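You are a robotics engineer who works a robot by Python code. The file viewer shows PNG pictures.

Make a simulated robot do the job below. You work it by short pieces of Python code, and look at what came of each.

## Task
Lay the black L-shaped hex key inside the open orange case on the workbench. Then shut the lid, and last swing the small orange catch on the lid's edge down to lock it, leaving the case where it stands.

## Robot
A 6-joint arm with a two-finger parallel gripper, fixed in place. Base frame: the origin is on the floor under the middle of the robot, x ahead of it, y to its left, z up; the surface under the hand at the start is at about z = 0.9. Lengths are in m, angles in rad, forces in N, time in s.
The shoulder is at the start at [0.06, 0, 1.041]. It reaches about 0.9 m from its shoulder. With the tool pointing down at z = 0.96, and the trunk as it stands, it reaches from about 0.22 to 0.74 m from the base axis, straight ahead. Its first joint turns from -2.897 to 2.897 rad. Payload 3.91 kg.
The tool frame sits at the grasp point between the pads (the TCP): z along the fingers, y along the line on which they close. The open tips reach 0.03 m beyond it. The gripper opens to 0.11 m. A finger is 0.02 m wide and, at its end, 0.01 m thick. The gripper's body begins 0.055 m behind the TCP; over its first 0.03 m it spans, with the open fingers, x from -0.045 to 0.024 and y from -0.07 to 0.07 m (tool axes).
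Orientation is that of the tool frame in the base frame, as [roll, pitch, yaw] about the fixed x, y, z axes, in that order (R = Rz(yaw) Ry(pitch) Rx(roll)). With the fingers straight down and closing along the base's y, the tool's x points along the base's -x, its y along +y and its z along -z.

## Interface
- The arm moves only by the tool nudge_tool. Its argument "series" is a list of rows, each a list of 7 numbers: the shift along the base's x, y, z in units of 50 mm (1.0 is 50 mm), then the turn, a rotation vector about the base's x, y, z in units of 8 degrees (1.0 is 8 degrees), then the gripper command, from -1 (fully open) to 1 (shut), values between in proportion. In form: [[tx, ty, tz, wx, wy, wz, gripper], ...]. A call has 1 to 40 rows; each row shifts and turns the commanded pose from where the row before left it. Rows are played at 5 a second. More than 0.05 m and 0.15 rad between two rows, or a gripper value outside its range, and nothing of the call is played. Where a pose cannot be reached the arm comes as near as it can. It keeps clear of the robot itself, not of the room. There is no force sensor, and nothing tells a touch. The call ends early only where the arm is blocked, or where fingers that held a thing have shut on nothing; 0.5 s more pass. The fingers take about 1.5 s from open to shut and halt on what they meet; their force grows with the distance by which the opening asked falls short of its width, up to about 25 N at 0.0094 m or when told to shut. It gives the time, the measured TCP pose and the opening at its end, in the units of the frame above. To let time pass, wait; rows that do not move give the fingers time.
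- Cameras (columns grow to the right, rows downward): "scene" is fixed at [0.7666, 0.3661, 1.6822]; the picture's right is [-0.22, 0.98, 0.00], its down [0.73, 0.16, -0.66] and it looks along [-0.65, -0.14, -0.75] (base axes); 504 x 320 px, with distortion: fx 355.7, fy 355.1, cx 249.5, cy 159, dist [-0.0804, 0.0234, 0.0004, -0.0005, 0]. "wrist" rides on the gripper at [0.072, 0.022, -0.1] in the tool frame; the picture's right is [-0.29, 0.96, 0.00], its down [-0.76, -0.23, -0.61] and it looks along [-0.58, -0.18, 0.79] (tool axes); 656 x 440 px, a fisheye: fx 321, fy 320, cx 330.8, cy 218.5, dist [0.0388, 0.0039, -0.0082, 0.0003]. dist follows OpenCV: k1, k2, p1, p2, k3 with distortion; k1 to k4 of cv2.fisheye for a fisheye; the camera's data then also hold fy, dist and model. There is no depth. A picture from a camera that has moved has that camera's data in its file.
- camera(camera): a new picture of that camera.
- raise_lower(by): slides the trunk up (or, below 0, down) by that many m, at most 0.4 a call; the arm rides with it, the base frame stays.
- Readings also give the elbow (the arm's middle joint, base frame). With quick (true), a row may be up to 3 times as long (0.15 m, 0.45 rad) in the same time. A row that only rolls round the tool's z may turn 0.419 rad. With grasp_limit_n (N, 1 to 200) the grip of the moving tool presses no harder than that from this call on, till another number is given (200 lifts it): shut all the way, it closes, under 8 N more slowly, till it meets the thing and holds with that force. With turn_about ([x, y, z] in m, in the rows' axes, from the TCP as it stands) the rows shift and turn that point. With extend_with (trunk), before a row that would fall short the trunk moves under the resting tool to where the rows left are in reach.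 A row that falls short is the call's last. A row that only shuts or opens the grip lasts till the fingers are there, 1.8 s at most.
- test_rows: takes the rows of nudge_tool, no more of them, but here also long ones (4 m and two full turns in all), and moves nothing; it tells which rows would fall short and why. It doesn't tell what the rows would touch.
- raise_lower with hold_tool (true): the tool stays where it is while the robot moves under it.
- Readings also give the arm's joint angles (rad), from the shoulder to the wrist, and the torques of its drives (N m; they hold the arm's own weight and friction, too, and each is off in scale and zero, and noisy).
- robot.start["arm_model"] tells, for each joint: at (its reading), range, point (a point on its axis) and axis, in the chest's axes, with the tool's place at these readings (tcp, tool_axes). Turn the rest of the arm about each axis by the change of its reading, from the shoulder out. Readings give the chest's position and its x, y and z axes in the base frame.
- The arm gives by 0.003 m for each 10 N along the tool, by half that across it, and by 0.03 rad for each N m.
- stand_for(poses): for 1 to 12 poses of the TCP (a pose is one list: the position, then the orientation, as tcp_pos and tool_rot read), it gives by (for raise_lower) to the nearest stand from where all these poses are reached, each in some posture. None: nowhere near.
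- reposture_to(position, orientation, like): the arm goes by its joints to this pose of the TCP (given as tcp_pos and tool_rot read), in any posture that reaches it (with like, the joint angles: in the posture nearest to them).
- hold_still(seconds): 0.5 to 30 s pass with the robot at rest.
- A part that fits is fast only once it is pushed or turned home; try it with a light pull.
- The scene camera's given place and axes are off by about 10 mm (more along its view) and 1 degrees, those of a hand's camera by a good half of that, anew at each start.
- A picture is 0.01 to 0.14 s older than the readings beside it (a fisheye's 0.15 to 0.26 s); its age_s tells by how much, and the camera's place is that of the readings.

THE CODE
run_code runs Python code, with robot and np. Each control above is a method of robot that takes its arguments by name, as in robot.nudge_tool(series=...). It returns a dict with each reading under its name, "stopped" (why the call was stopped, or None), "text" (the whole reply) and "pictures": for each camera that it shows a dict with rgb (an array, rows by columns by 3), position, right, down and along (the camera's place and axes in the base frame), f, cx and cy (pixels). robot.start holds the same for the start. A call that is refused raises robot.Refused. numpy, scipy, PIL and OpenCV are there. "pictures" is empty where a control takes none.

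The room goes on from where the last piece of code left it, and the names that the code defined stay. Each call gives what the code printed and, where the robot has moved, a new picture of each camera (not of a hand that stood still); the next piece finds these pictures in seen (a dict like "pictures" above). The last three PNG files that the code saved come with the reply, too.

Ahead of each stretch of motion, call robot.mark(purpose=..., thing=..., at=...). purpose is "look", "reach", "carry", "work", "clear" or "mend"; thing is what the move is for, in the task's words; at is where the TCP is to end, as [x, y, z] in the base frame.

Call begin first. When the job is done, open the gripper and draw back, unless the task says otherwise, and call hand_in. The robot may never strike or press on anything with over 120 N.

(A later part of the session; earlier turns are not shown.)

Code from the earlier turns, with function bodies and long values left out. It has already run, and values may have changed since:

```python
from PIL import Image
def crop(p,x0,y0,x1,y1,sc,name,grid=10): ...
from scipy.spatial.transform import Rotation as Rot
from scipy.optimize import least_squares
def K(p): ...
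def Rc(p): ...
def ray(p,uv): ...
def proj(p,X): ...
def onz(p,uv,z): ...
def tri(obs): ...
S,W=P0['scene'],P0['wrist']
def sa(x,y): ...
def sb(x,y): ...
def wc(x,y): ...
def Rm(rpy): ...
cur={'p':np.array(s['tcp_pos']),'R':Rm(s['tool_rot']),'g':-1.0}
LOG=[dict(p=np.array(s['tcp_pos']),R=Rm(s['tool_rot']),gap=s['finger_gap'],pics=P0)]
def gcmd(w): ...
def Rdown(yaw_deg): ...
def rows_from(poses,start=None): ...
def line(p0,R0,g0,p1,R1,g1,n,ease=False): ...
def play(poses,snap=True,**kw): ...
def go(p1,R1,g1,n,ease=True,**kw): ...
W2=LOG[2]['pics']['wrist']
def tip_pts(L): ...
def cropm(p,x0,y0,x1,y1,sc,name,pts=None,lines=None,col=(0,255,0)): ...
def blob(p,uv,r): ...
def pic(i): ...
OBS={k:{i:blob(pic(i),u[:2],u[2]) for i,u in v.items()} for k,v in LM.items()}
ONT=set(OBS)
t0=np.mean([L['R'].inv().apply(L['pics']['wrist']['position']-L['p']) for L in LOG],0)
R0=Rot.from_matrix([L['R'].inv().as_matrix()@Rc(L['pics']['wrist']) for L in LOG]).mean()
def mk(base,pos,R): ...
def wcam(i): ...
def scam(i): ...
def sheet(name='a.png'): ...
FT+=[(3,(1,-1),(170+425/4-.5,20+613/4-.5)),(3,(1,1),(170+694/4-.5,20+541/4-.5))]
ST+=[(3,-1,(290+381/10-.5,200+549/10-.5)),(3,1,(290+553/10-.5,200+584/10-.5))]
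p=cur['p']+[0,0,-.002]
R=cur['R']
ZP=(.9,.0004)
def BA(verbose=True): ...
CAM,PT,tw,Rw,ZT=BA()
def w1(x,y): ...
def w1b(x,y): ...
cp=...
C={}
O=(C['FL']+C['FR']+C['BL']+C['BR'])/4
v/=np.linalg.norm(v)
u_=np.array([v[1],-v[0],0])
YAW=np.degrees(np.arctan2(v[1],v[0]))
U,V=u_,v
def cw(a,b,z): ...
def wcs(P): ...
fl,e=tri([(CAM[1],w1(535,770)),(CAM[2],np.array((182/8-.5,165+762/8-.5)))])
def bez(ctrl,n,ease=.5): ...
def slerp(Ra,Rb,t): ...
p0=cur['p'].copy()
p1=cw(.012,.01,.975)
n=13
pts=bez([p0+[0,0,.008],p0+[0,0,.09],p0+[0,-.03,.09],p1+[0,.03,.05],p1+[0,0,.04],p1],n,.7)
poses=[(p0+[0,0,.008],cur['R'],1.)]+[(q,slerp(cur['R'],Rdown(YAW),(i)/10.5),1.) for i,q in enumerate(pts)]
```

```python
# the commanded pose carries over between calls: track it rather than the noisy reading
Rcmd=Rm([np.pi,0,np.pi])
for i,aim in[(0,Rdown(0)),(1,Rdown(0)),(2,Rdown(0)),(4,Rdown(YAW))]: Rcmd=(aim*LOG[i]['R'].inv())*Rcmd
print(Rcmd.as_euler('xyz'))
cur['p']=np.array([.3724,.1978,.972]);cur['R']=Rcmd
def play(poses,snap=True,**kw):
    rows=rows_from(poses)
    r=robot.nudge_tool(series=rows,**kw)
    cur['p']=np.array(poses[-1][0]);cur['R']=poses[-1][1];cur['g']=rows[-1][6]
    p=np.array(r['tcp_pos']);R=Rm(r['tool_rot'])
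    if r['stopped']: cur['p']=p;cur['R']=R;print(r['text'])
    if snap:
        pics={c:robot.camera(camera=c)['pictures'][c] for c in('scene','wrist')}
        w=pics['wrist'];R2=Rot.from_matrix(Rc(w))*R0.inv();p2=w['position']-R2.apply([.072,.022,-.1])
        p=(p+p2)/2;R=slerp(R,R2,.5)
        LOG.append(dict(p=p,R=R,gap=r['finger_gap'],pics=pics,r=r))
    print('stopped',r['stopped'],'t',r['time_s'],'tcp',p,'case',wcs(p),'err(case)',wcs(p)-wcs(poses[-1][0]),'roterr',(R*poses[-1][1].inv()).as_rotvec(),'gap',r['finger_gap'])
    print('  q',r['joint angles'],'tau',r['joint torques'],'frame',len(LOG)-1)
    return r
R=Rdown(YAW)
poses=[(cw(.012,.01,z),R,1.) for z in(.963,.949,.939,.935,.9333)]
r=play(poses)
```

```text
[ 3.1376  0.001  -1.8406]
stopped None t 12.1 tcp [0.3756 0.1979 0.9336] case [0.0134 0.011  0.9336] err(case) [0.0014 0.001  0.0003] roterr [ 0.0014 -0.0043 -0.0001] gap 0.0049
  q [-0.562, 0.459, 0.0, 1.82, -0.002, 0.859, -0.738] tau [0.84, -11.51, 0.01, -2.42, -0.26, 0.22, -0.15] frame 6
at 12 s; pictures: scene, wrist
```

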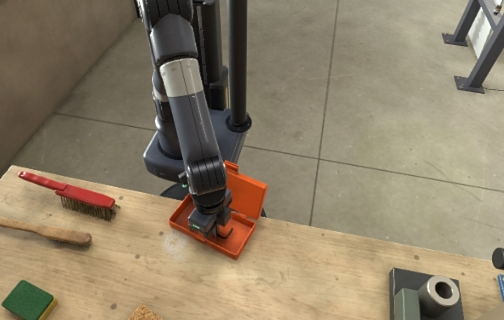

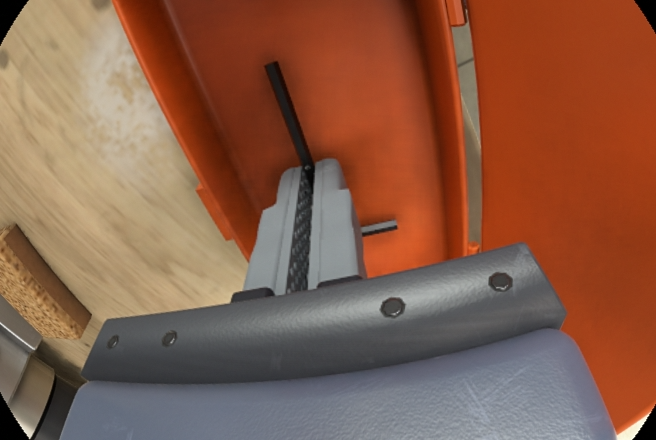

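```python
R=Rdown(YAW);p0=cur['p'].copy();VL=-.045
robot.mark(purpose='clear',thing='black L-shaped hex key',at=[float(x) for x in cw(.012,.008,1.0)])
pa=[(p0,R,gcmd(.02))]+[(cw(.012,b,z),R,gcmd(.02)) for b,z in((.01,.945),(.01,.97),(.008,1.0))]
pts=bez([cw(.012,.008,1.0),cw(.012,-.005,1.06),cw(-.01,-.04,1.09),cw(-.06,VL,1.085),cw(-.092,VL,1.073)],6,.4)
pb=[(q,R,gcmd(min(.04,.025+.005*i))) for i,q in enumerate(pts)]
for q,_,_ in pb: print(wcs(q))
t=robot.test_rows(series=rows_from(pa+pb+[(cw(-.092,VL,1.03),R,0),(cw(.04,VL,.975),R,0)]))['text'];print(t)
r=play(pa)
```

```text
[0.0108 0.0021 1.0211]
[ 0.0041 -0.0096  1.0473]
[-0.0135 -0.0255  1.0702]
[-0.042  -0.0385  1.0805]
[-0.0709 -0.044   1.0789]
[-0.092 -0.045  1.073]
every row is in reach
stopped None t 13.8 tcp [0.3729 0.1957 1.0006] case [0.0113 0.0082 1.0006] err(case) [-0.0007  0.0002  0.0006] roterr [-0.0002 -0.0049 -0.0002] gap 0.0195
  q [-0.559, 0.326, 0.0, 1.749, -0.002, 1.063, -0.742] tau [-0.39, -11.05, 0.32, -4.47, -0.09, 0.15, -0.02] frame 7
at 14 s; pictures: scene, wrist
```

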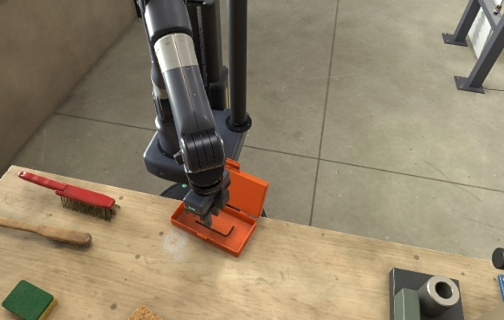

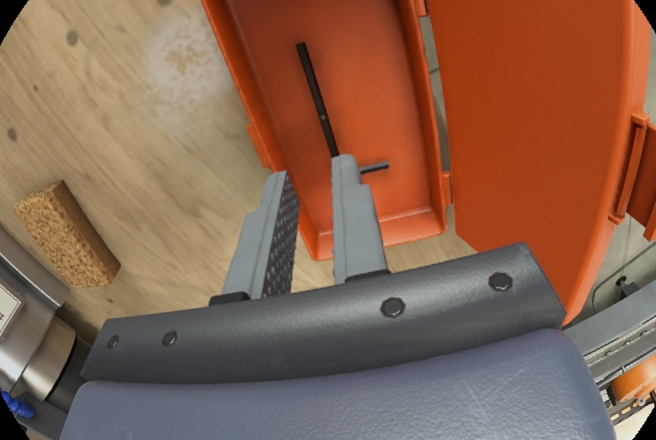

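```python
ims=[cropm(scam(i),155,140,285,275,5,'a.png',list(C.values())) for i in(4,5,6,7)]
Image.fromarray(np.vstack([np.hstack(ims[:2]),np.hstack(ims[2:])])).save('a.png')
edges=[(C[a],C[b]) for a,b in(('FL','FR'),('FR','BR'),('BR','BL'),('BL','FL'),('lidInL','lidInR'),('lidOutL','lidOutR'),('nubL','nubR'),('catchL','catchR'))]
cropm(wcam(6),0,0,656,440,2,'b.png',[PT[k] for k in 'ABCI'],edges);
cropm(wcam(7),0,0,656,440,2,'c.png',[PT[k] for k in 'ABCI'],edges);
```

```text
at 14 s; pictures: a.png, b.png, c.png
```

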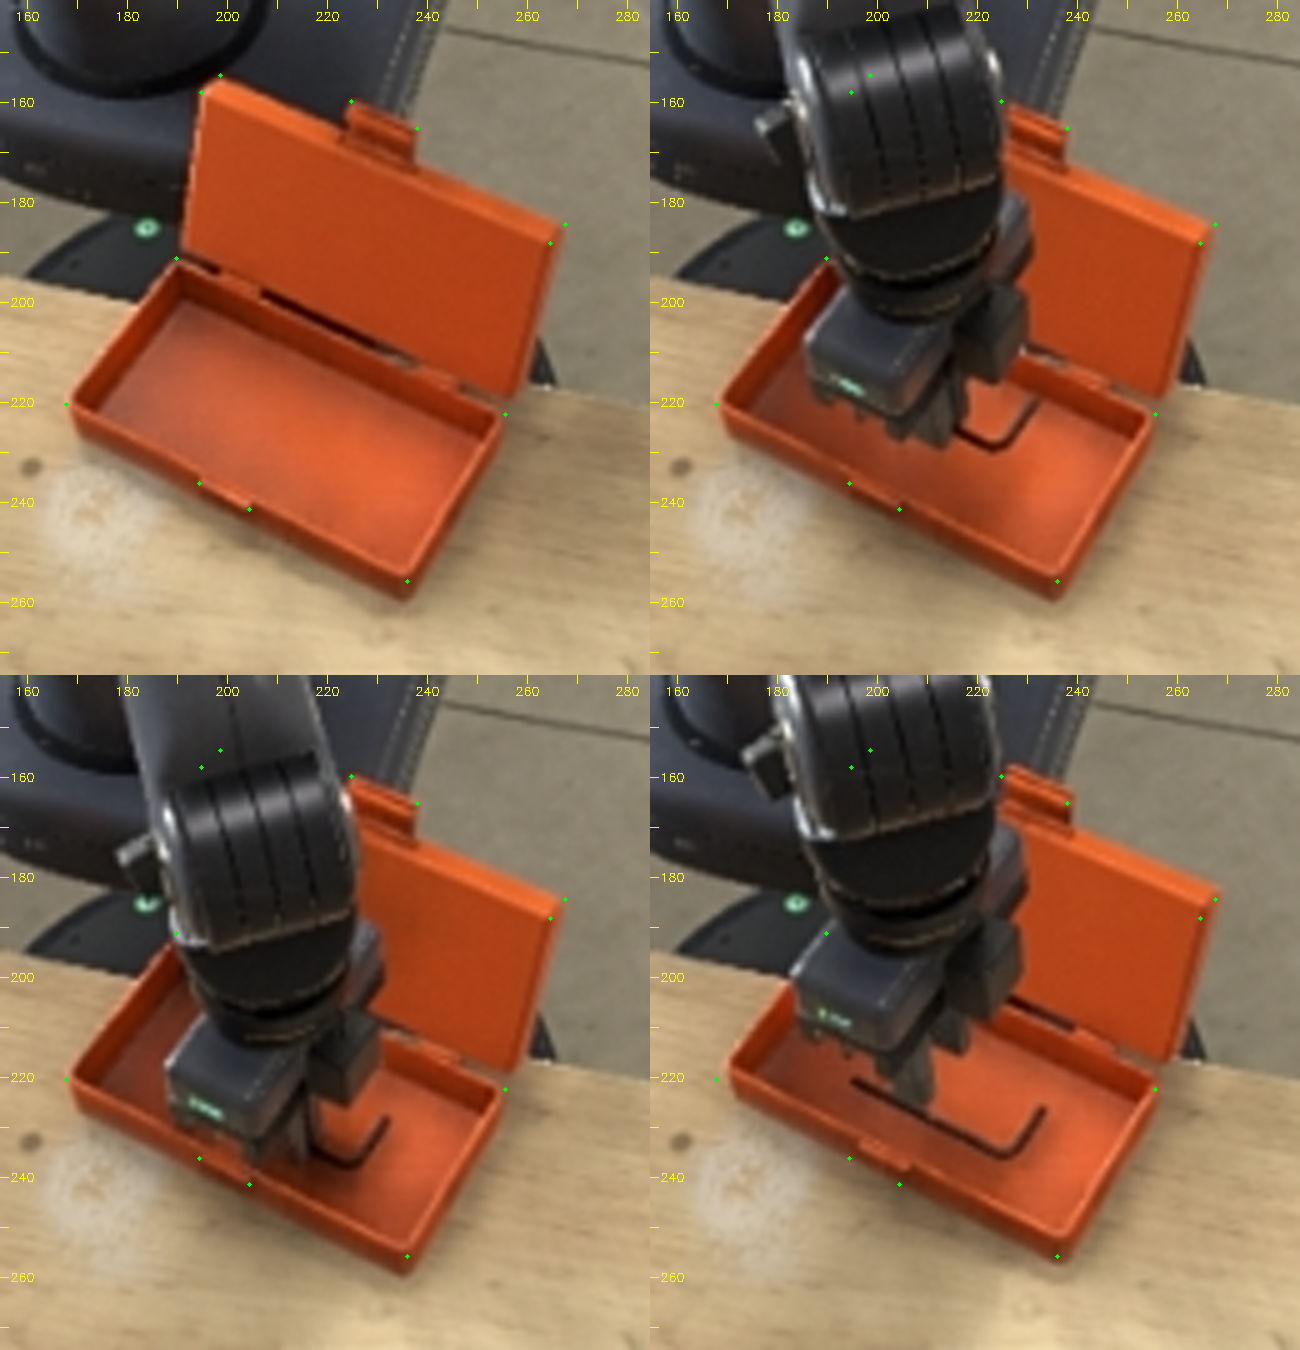

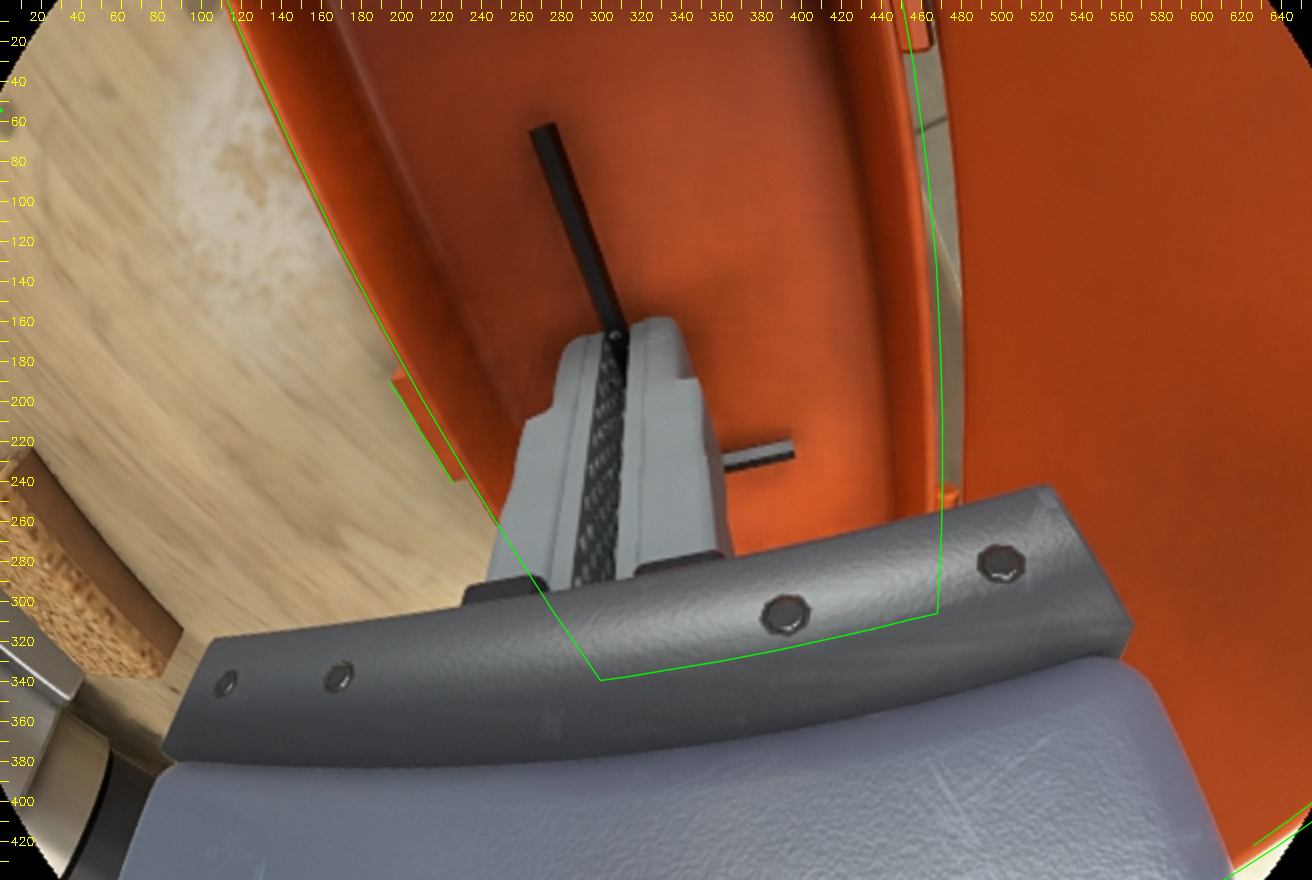

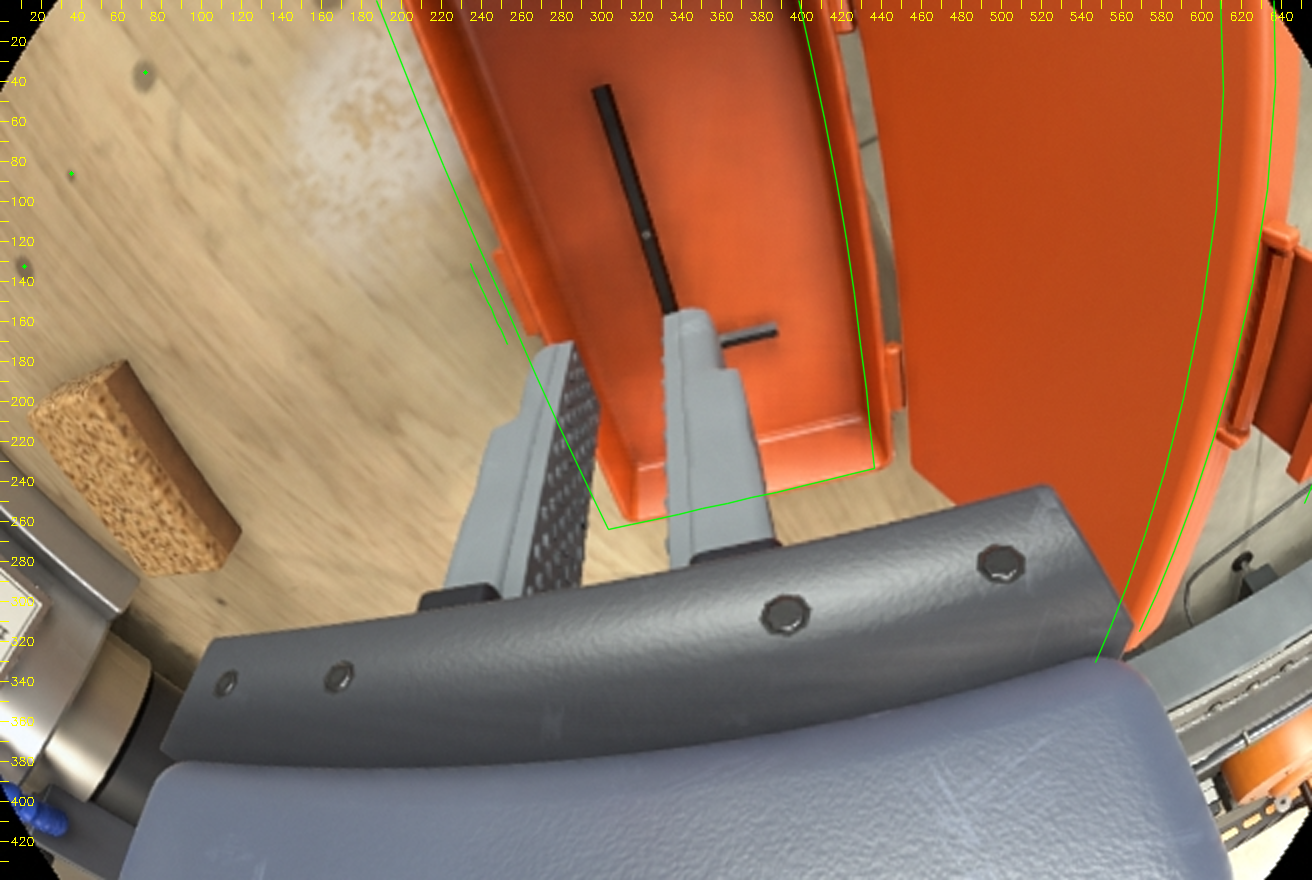

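```python
O0=O.copy();U0=U.copy();V0=V.copy();YAW0=YAW
w7=wcam(7)
for n,u in dict(FR=(311,260.5),BR=(445.5,231),nubL=(245,126),nubR=(264,167),front=(201,1),back=(412,1)).items(): print(n,wcs(onz(w7,u,.9316)))
O=O0-0.007*U
pts=bez([cur['p'],cw(.019,-.005,1.06),cw(-.005,-.04,1.09),cw(-.06,VL,1.085),cw(-.092,VL,1.073)],6,.4)
pb=[(q,R,gcmd(min(.04,.025+.005*i))) for i,q in enumerate(pts)]
print(robot.test_rows(series=rows_from(pb+[(cw(-.092,VL,1.03),R,0),(cw(.04,VL,.975),R,0)]))['text'])
robot.mark(purpose='reach',thing='lid of the orange case',at=[float(x) for x in cw(-.092,VL,1.035)])
r=play(pb)
crop(wcam(-1),0,0,656,440,2,'a.png',20);
```

```text
FR [0.0436 0.0943 0.9316]
BR [-0.056   0.0944  0.9316]
nubL [ 0.0467 -0.0153  0.9316]
nubR [0.0462 0.0124 0.9316]
front [ 0.0426 -0.0873  0.9316]
back [-0.0556 -0.0558  0.9316]
every row is in reach
stopped None t 15.6 tcp [0.2529 0.1752 1.0734] case [-0.092  -0.0435  1.0734] err(case) [0.     0.0015 0.0004] roterr [-0.0023 -0.0011 -0.0008] gap 0.0399
  q [-0.733, -0.066, 0.0, 1.925, -0.002, 1.283, -0.567] tau [0.29, -3.87, 0.25, -5.1, 0.04, 0.11, -0.08] frame 8
at 16 s; pictures: scene, wrist, a.png
```

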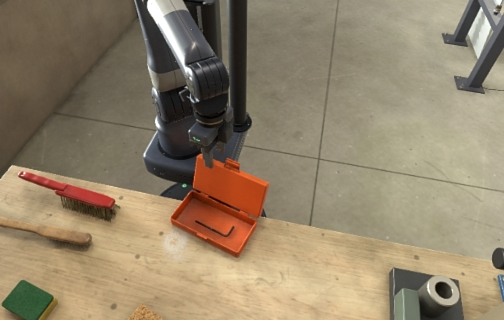

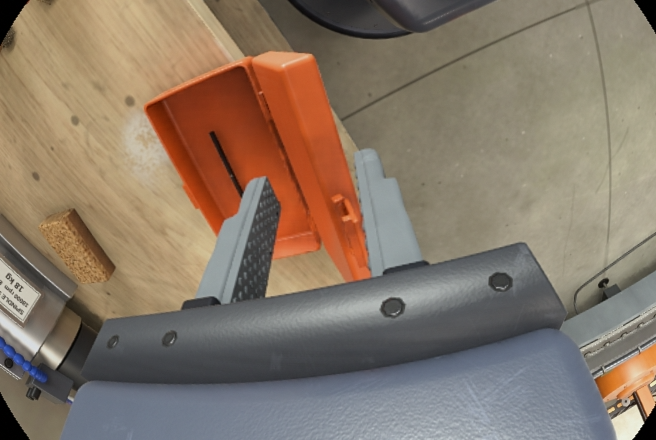

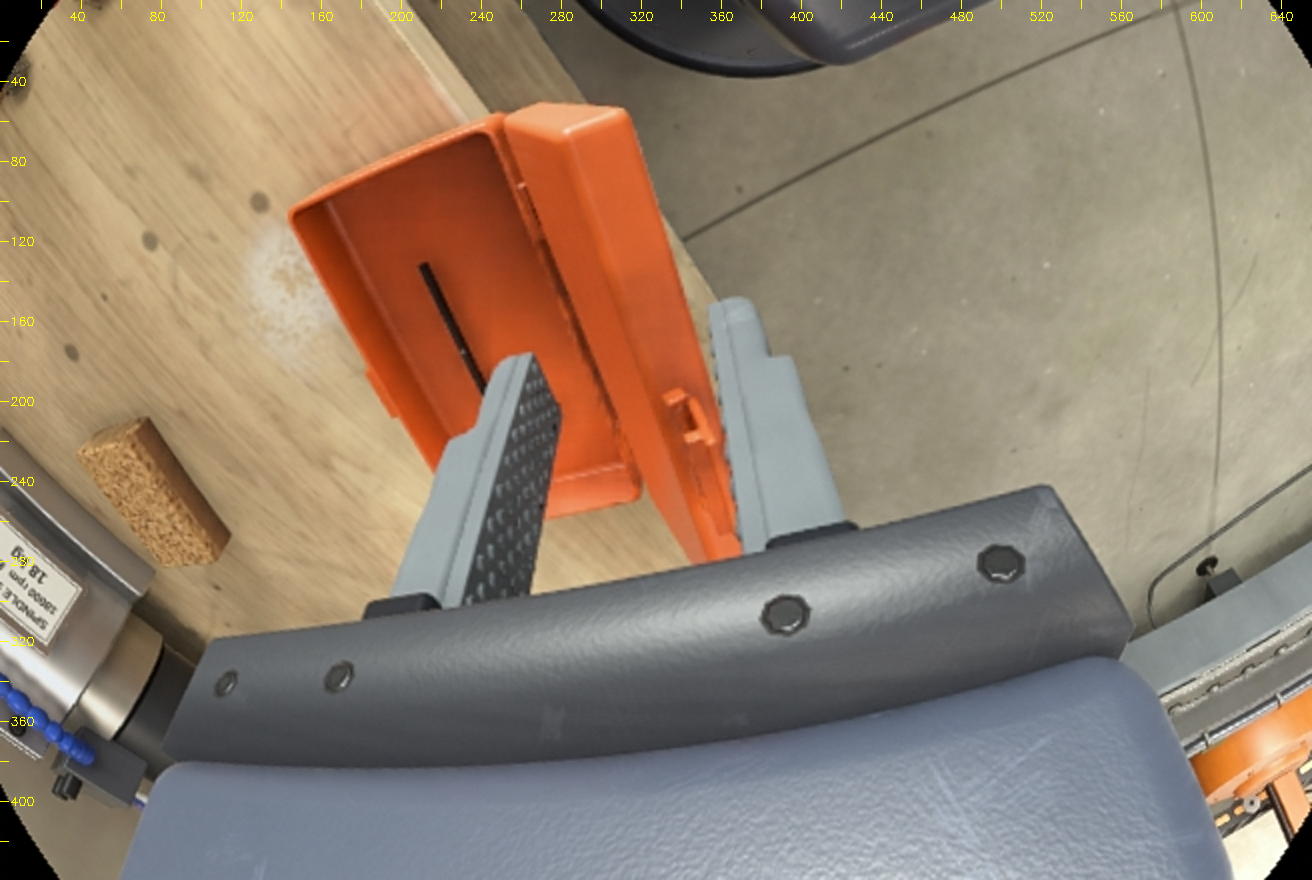

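```python
for k,i,u,rr in[('A',8,(129,100),6.5),('B',8,(75,120),6),('I',8,(52,148),3),('C',8,(35.5,176),5.5),('B',7,(72,38),9),('I',7,(35,87),4),('C',7,(12,134),7.5),('B',5,(45,46),10)]:
    OBS[k][i]=blob(pic(i),u,rr)
CAM,PT,tw,Rw,ZT=BA()
for k,(a,b) in cp.items():
    C[k],e=tri([(CAM['S'],np.array(a)),(CAM[1],b)]);print(k,wcs(C[k]))
def lidpt(th,r,t,H=(-.0525,.932)):
    th=np.radians(th);return np.array(H)+r*np.array([np.cos(th),np.sin(th)])+t*np.array([-np.sin(th),np.cos(th)])
def model(th):
    E=[];a,b=.0495,.0962
    for z in(.9,.9316):
        c=[cw(a,-b,z),cw(a,b,z),cw(-a,b,z),cw(-a,-b,z)];E+=[(c[i],c[(i+1)%4]) for i in range(4)]
    pr=[lidpt(th,r,t) for r,t in((.003,0),(.102,0),(.102,.017),(.003,.017))]
    for i in range(4):
        q,w=pr[i],pr[(i+1)%4]
        E+=[(cw(q[0],-b,q[1]),cw(q[0],b,q[1]))]+[(cw(q[0],s_*b,q[1]),cw(w[0],s_*b,w[1])) for s_ in(-1,1)]
    return E
cropm(CAM[8],120,30,430,300,4,'a.png',None,model(111));
crop(CAM[8],310,180,390,285,10,'b.png');
crop(CAM[7],586,95,656,255,7,'c.png');
```

```text
cFL S [-0.918  -0.0509]
 ft 2 [1.1766 0.3173]
 ft 2 [-0.9947  0.6507]
 ft 0 [ 0.6015 -1.1972]
 ft 3 [ 1.0594 -0.2117]
 ft 3 [-1.8498  0.3878]
cost 30.651824343566535 
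 [-0.001   0.0053  0.0015 -0.01    0.0012 -0.0124  0.0103  0.0009  0.0074
  0.0179 -0.0113  0.0003  0.8998  0.0096  0.0288] 
 [0.0004 0.0003 0.0006 0.0013 0.0019 0.0017 0.004  0.0031 0.0023 0.003
 0.005  0.0023 0.0004 0.0002 0.0006]
A [0.4027 0.0701 0.8998]
B [0.4737 0.0377 0.8998]
C [0.596  0.0346 0.8998]
D [ 0.3272 -0.0747  0.8998]
E [0.4232 0.5063 0.8998]
F [0.3152 0.4639 0.8998]
G [0.3285 0.6939 0.8998]
H [0.5439 0.5696 0.8998]
I [0.5332 0.0341 0.8998]
kshort [0.3919 0.5342 0.9027]
kend [0.3008 0.5014 0.9029]
cFL [0.3799 0.0863 0.9298]
cFR [0.431  0.2696 0.9317]
spot [0.3474 0.5013 0.9052]
FL [ 0.0548 -0.0953  0.9316]
FR [0.0563 0.0966 0.9314]
BL [-0.0431 -0.0964  0.9328]
BR [-0.043   0.0958  0.9311]
lidInL [-0.0821 -0.0957  1.0261]
lidInR [-0.0826  0.0959  1.0253]
lidOutL [-0.0984 -0.0953  1.0221]
lidOutR [-0.0989  0.0959  1.0204]
catchL [-0.0969 -0.0178  1.0478]
catchR [-0.097   0.018   1.0485]
nubL [ 0.0599 -0.0142  0.9318]
nubR [0.06   0.0136 0.9312]
at 16 s; pictures: a.png, b.png, c.png
```

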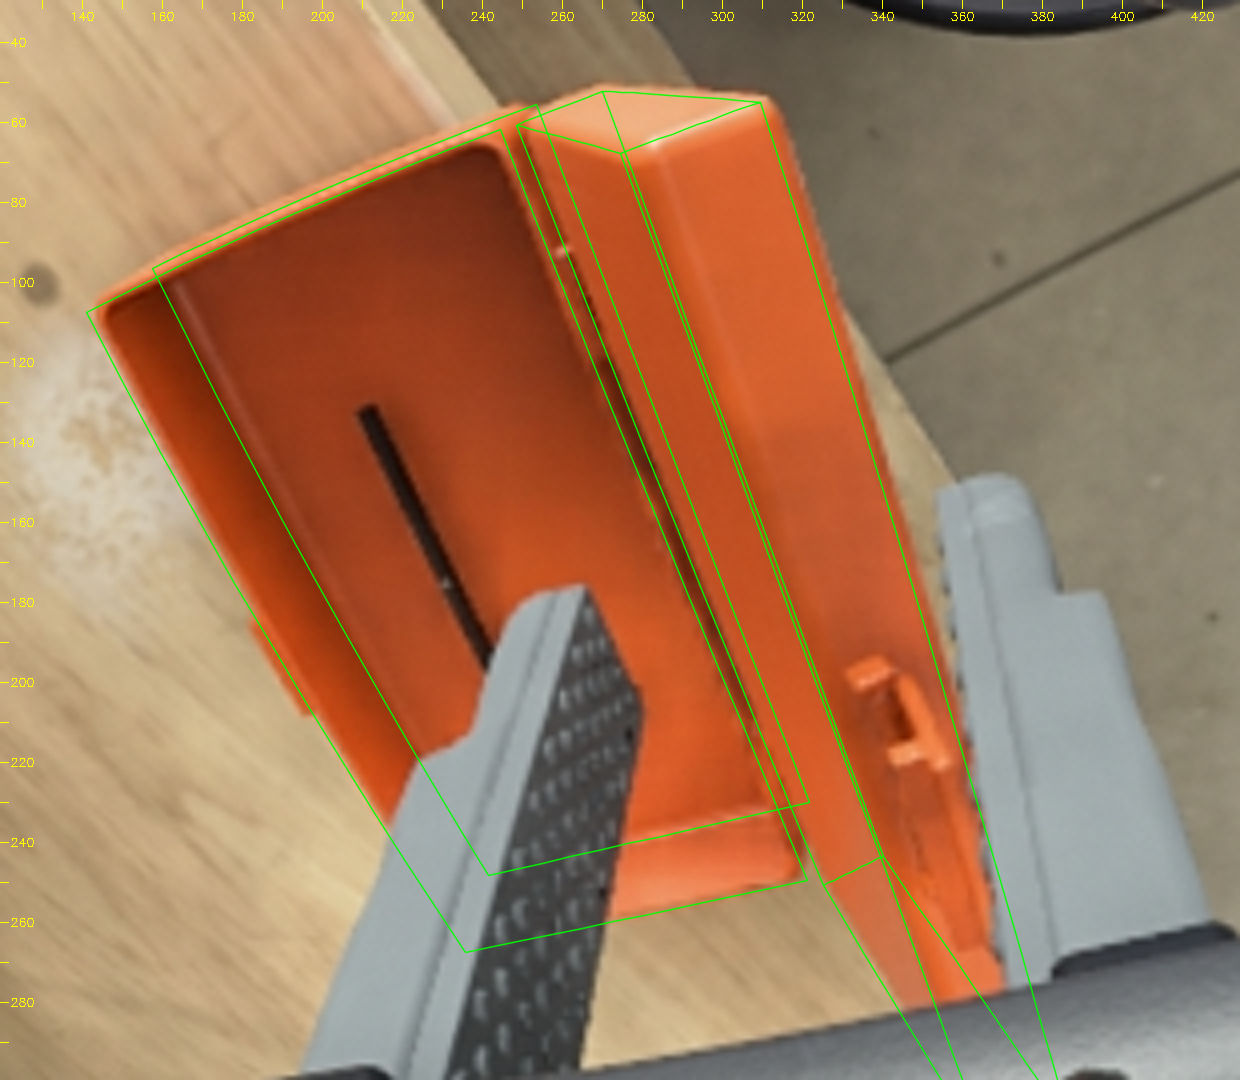

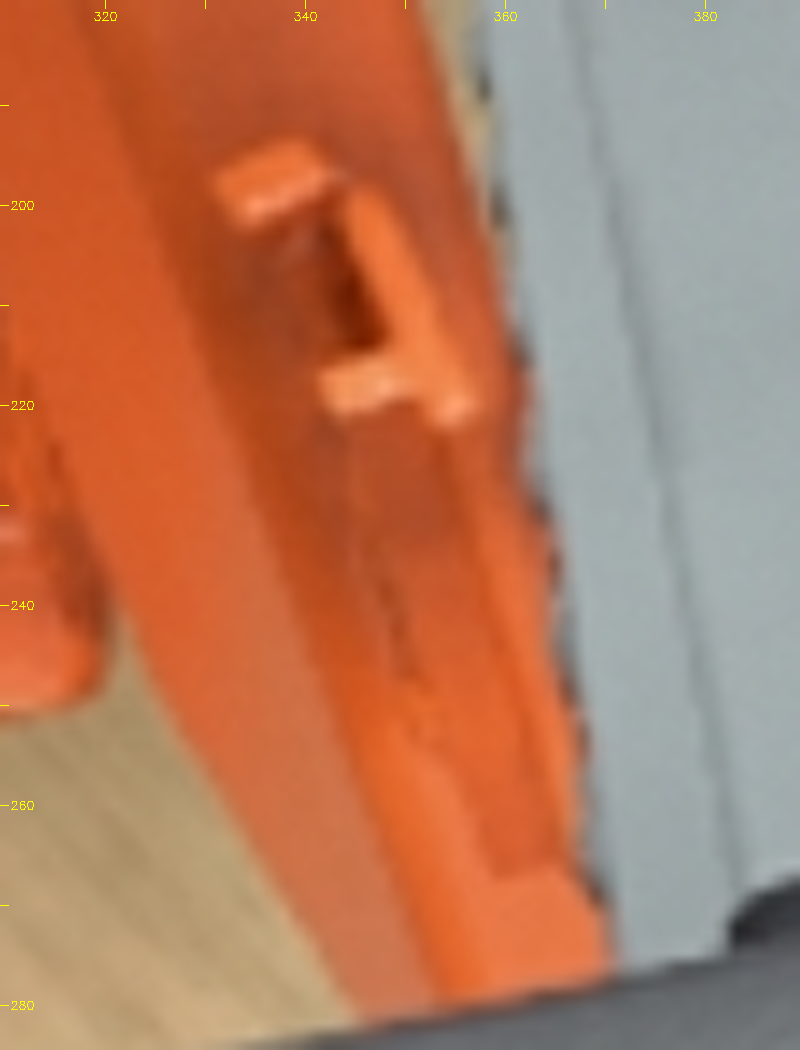

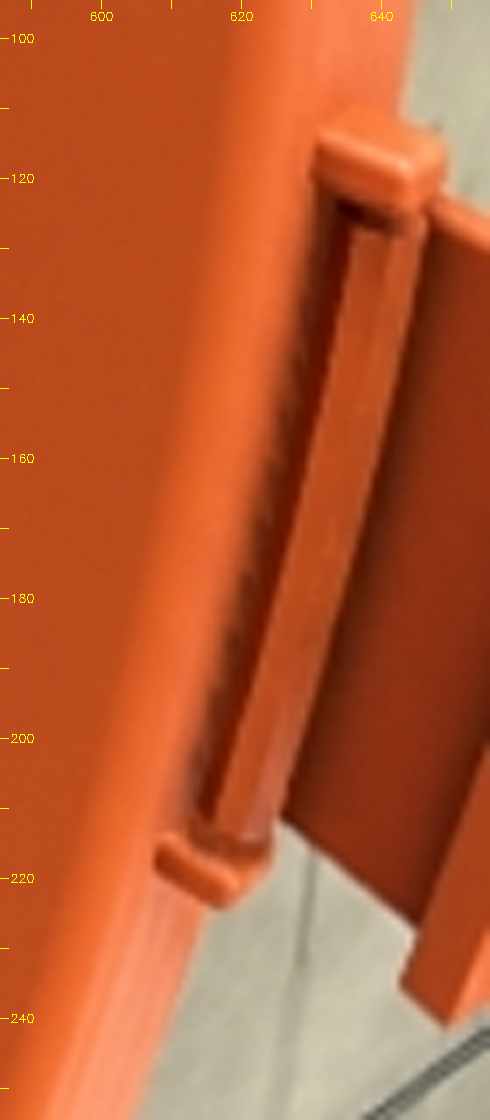

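```python
O=O-0.001*U
def Rt(phi): return Rot.from_rotvec(V*np.radians(phi))*Rdown(YAW)
def from_rear(tip,phi,gap,vv):
    f=np.radians(phi);zt=-np.array([np.sin(f),np.cos(f)]);yt=np.array([-np.cos(f),np.sin(f)])
    t=np.array(tip)-.03*zt-gap/2*yt;return (cw(t[0],vv,t[1]),Rt(phi),gcmd(gap))
print(Rt(30).apply([0,0,1])@U,Rt(30).apply([0,1,0])@U,Rt(30).apply([0,1,0])[2])
RL=.081
pa=[(cw(-.091,VL,z),Rt(0),gcmd(.04)) for z in(1.06,1.042,1.031)]
pb=[]
for th,gap in((110,.04),(105,.036),(98,.032),(90,.028)):
    pb.append(from_rear(lidpt(th,.102,.017)-[0,.102-RL],0,gap,VL))
for th in(82,74,66,58,51,45): pb.append(from_rear(lidpt(th,RL,.017),.7*(90-th),.028,VL))
for q,_,g in pa+pb: print(wcs(q),round(g,2))
print(robot.test_rows(series=rows_from(pa+pb+[from_rear(lidpt(20,RL,.017),49,.028,VL)]))['text'])
play(pa,snap=False)
robot.mark(purpose='work',thing='lid of the orange case',at=[float(x) for x in pb[-1][0]])
r=play(pb)
cropm(wcam(-1),0,0,656,440,2,'a.png',None,model(45));cropm(scam(-1),140,140,300,290,6,'b.png',None,model(45));
```

```text
-0.5000000000000001 -0.8660254037844387 0.5000000000000001
[-0.091 -0.045  1.06 ] 0.27
[-0.091 -0.045  1.042] 0.27
[-0.091 -0.045  1.031] 0.27
[-0.0834 -0.045   1.031 ] 0.27
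[-0.0773 -0.045   1.0351] 0.35
[-0.0675 -0.045   1.0396] 0.42
[-0.0555 -0.045   1.043 ] 0.49
[-0.0412 -0.045   1.0431] 0.49
[-0.027  -0.045   1.0413] 0.49
[-0.013  -0.045   1.0376] 0.49
[ 0.0004 -0.045   1.0321] 0.49
[ 0.0115 -0.045   1.0259] 0.49
[ 0.0204 -0.045   1.0196] 0.49
every row is in reach
stopped None t 16.6 tcp [0.2523 0.1742 1.0312] case [-0.0913 -0.0445  1.0312] err(case) [-0.0003  0.0005  0.0002] roterr [-0.0025  0.0023 -0.0004] gap 0.0399
  q [-0.731, -0.007, 0.0, 2.011, 0.0, 1.14, -0.569] tau [0.07, -5.52, 0.28, -4.6, -0.09, 0.14, -0.07] frame 8
stopped None t 19.1 tcp [0.3601 0.1461 1.02  ] case [ 0.0201 -0.043   1.02  ] err(case) [-0.0003  0.002   0.0004] roterr [-0.0021  0.0027 -0.0003] gap 0.0281
  q [-0.281, 0.466, 0.0, 1.592, 0.276, 1.567, -1.091] tau [-0.41, -13.25, 0.21, -4.15, 0.19, 0.43, -0.02] frame 9
at 19 s; pictures: scene, wrist, a.png, b.png
```

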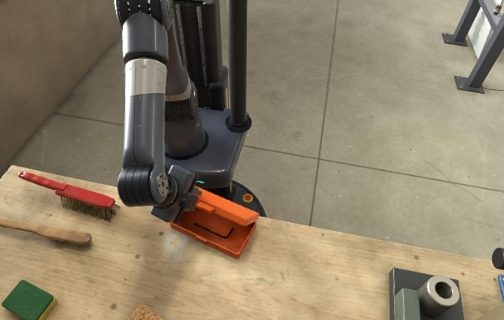

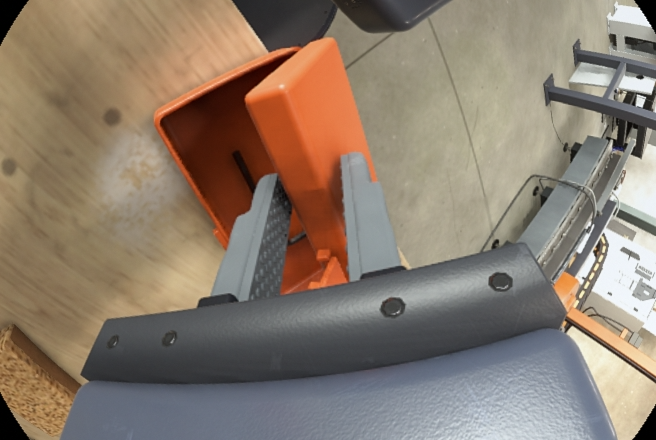

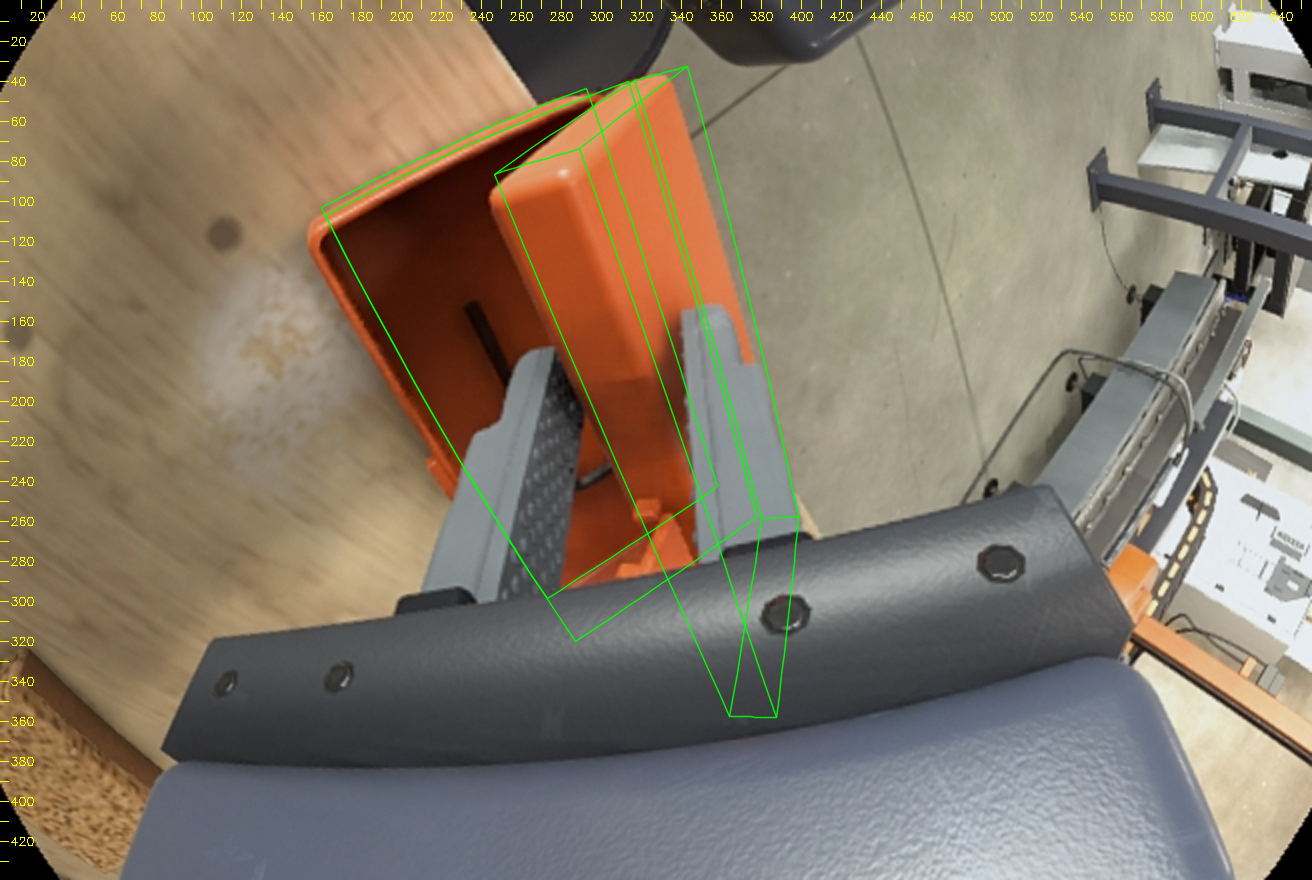

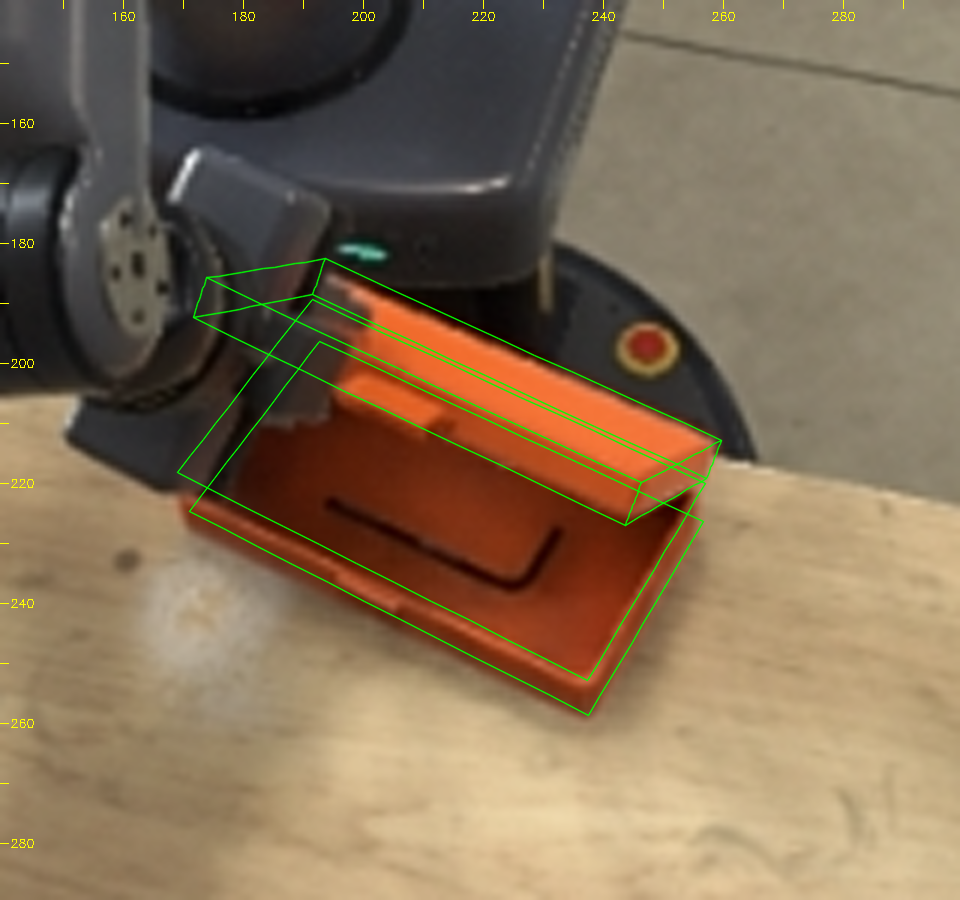

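```python
w=wcam(9);sc=scam(9)
print(proj(w,PT['A']),blob(w,(111,116),11))
for n,u in dict(FL=(151,113),front1=(165,143),front2=(224,248),nubL=(212,230),left=(240,66)).items(): print(n,wcs(onz(w,u,.9316)))
for n,u in dict(FR=(140+585/6-.5,140+690/6-.5),nubR=(140+397/6-.5,140+612/6-.5),nubL=(140+336/6-.5,140+580/6-.5)).items(): print(n,wcs(onz(sc,u,.9316)))
```

```text
[[109.9167 116.2878]] [110.9813 116.7607]
FL [ 0.0562 -0.0964  0.9316]
front1 [ 0.0572 -0.0778  0.9316]
front2 [0.0591 0.0018 0.9316]
nubL [ 0.0593 -0.0145  0.9316]
left [ 0.0002 -0.0981  0.9316]
FR [0.0536 0.0973 0.9316]
nubR [0.0598 0.0166 0.9316]
nubL [ 0.0595 -0.012   0.9316]
at 19 s; pictures: none, as the robot has not moved
```

```python
O=O+.0052*U+.002*V
VL=-.047
pb=[]
for th,phi,gap in((44,28,.034),(37,22,.04),(29,15,.04),(21,8,.04),(13,3,.04),(7,0,.04),(2.5,0,.04),(0,0,.04)):
    pb.append(from_rear(lidpt(th,.0785,.017),phi,gap,VL))
for q,_,g in pb: print(wcs(q),round(g,2))
robot.mark(purpose='work',thing='lid of the orange case',at=[float(x) for x in pb[-1][0]])
r=play(pb)
cropm(wcam(-1),0,0,656,440,2,'a.png',None,model(0));cropm(scam(-1),140,140,300,290,6,'b.png',None,model(0));crop(scam(-1),160,190,270,270,10,'c.png');
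```

```text
[ 0.0213 -0.047   1.0173] 0.38
[ 0.0297 -0.047   1.0131] 0.27
[ 0.035  -0.047   1.0087] 0.27
[ 0.0387 -0.047   1.0029] 0.27
[ 0.0417 -0.047   0.9951] 0.27
[ 0.0433 -0.047   0.9884] 0.27
[ 0.0452 -0.047   0.9824] 0.27
[ 0.046 -0.047  0.979] 0.27
stopped None t 20.8 tcp [0.3896 0.1355 0.9822] case [ 0.0462 -0.0474  0.9822] err(case) [ 0.0002 -0.0004  0.0032] roterr [0.0004 0.0015 0.0014] gap 0.0398
  q [-0.387, 0.333, 0.0, 1.812, 0.002, 0.998, -0.916] tau [0.06, -7.88, 0.32, -2.99, 0.0, -0.19, -0.15] frame 10
at 21 s; pictures: scene, wrist, a.png, b.png, c.png
```

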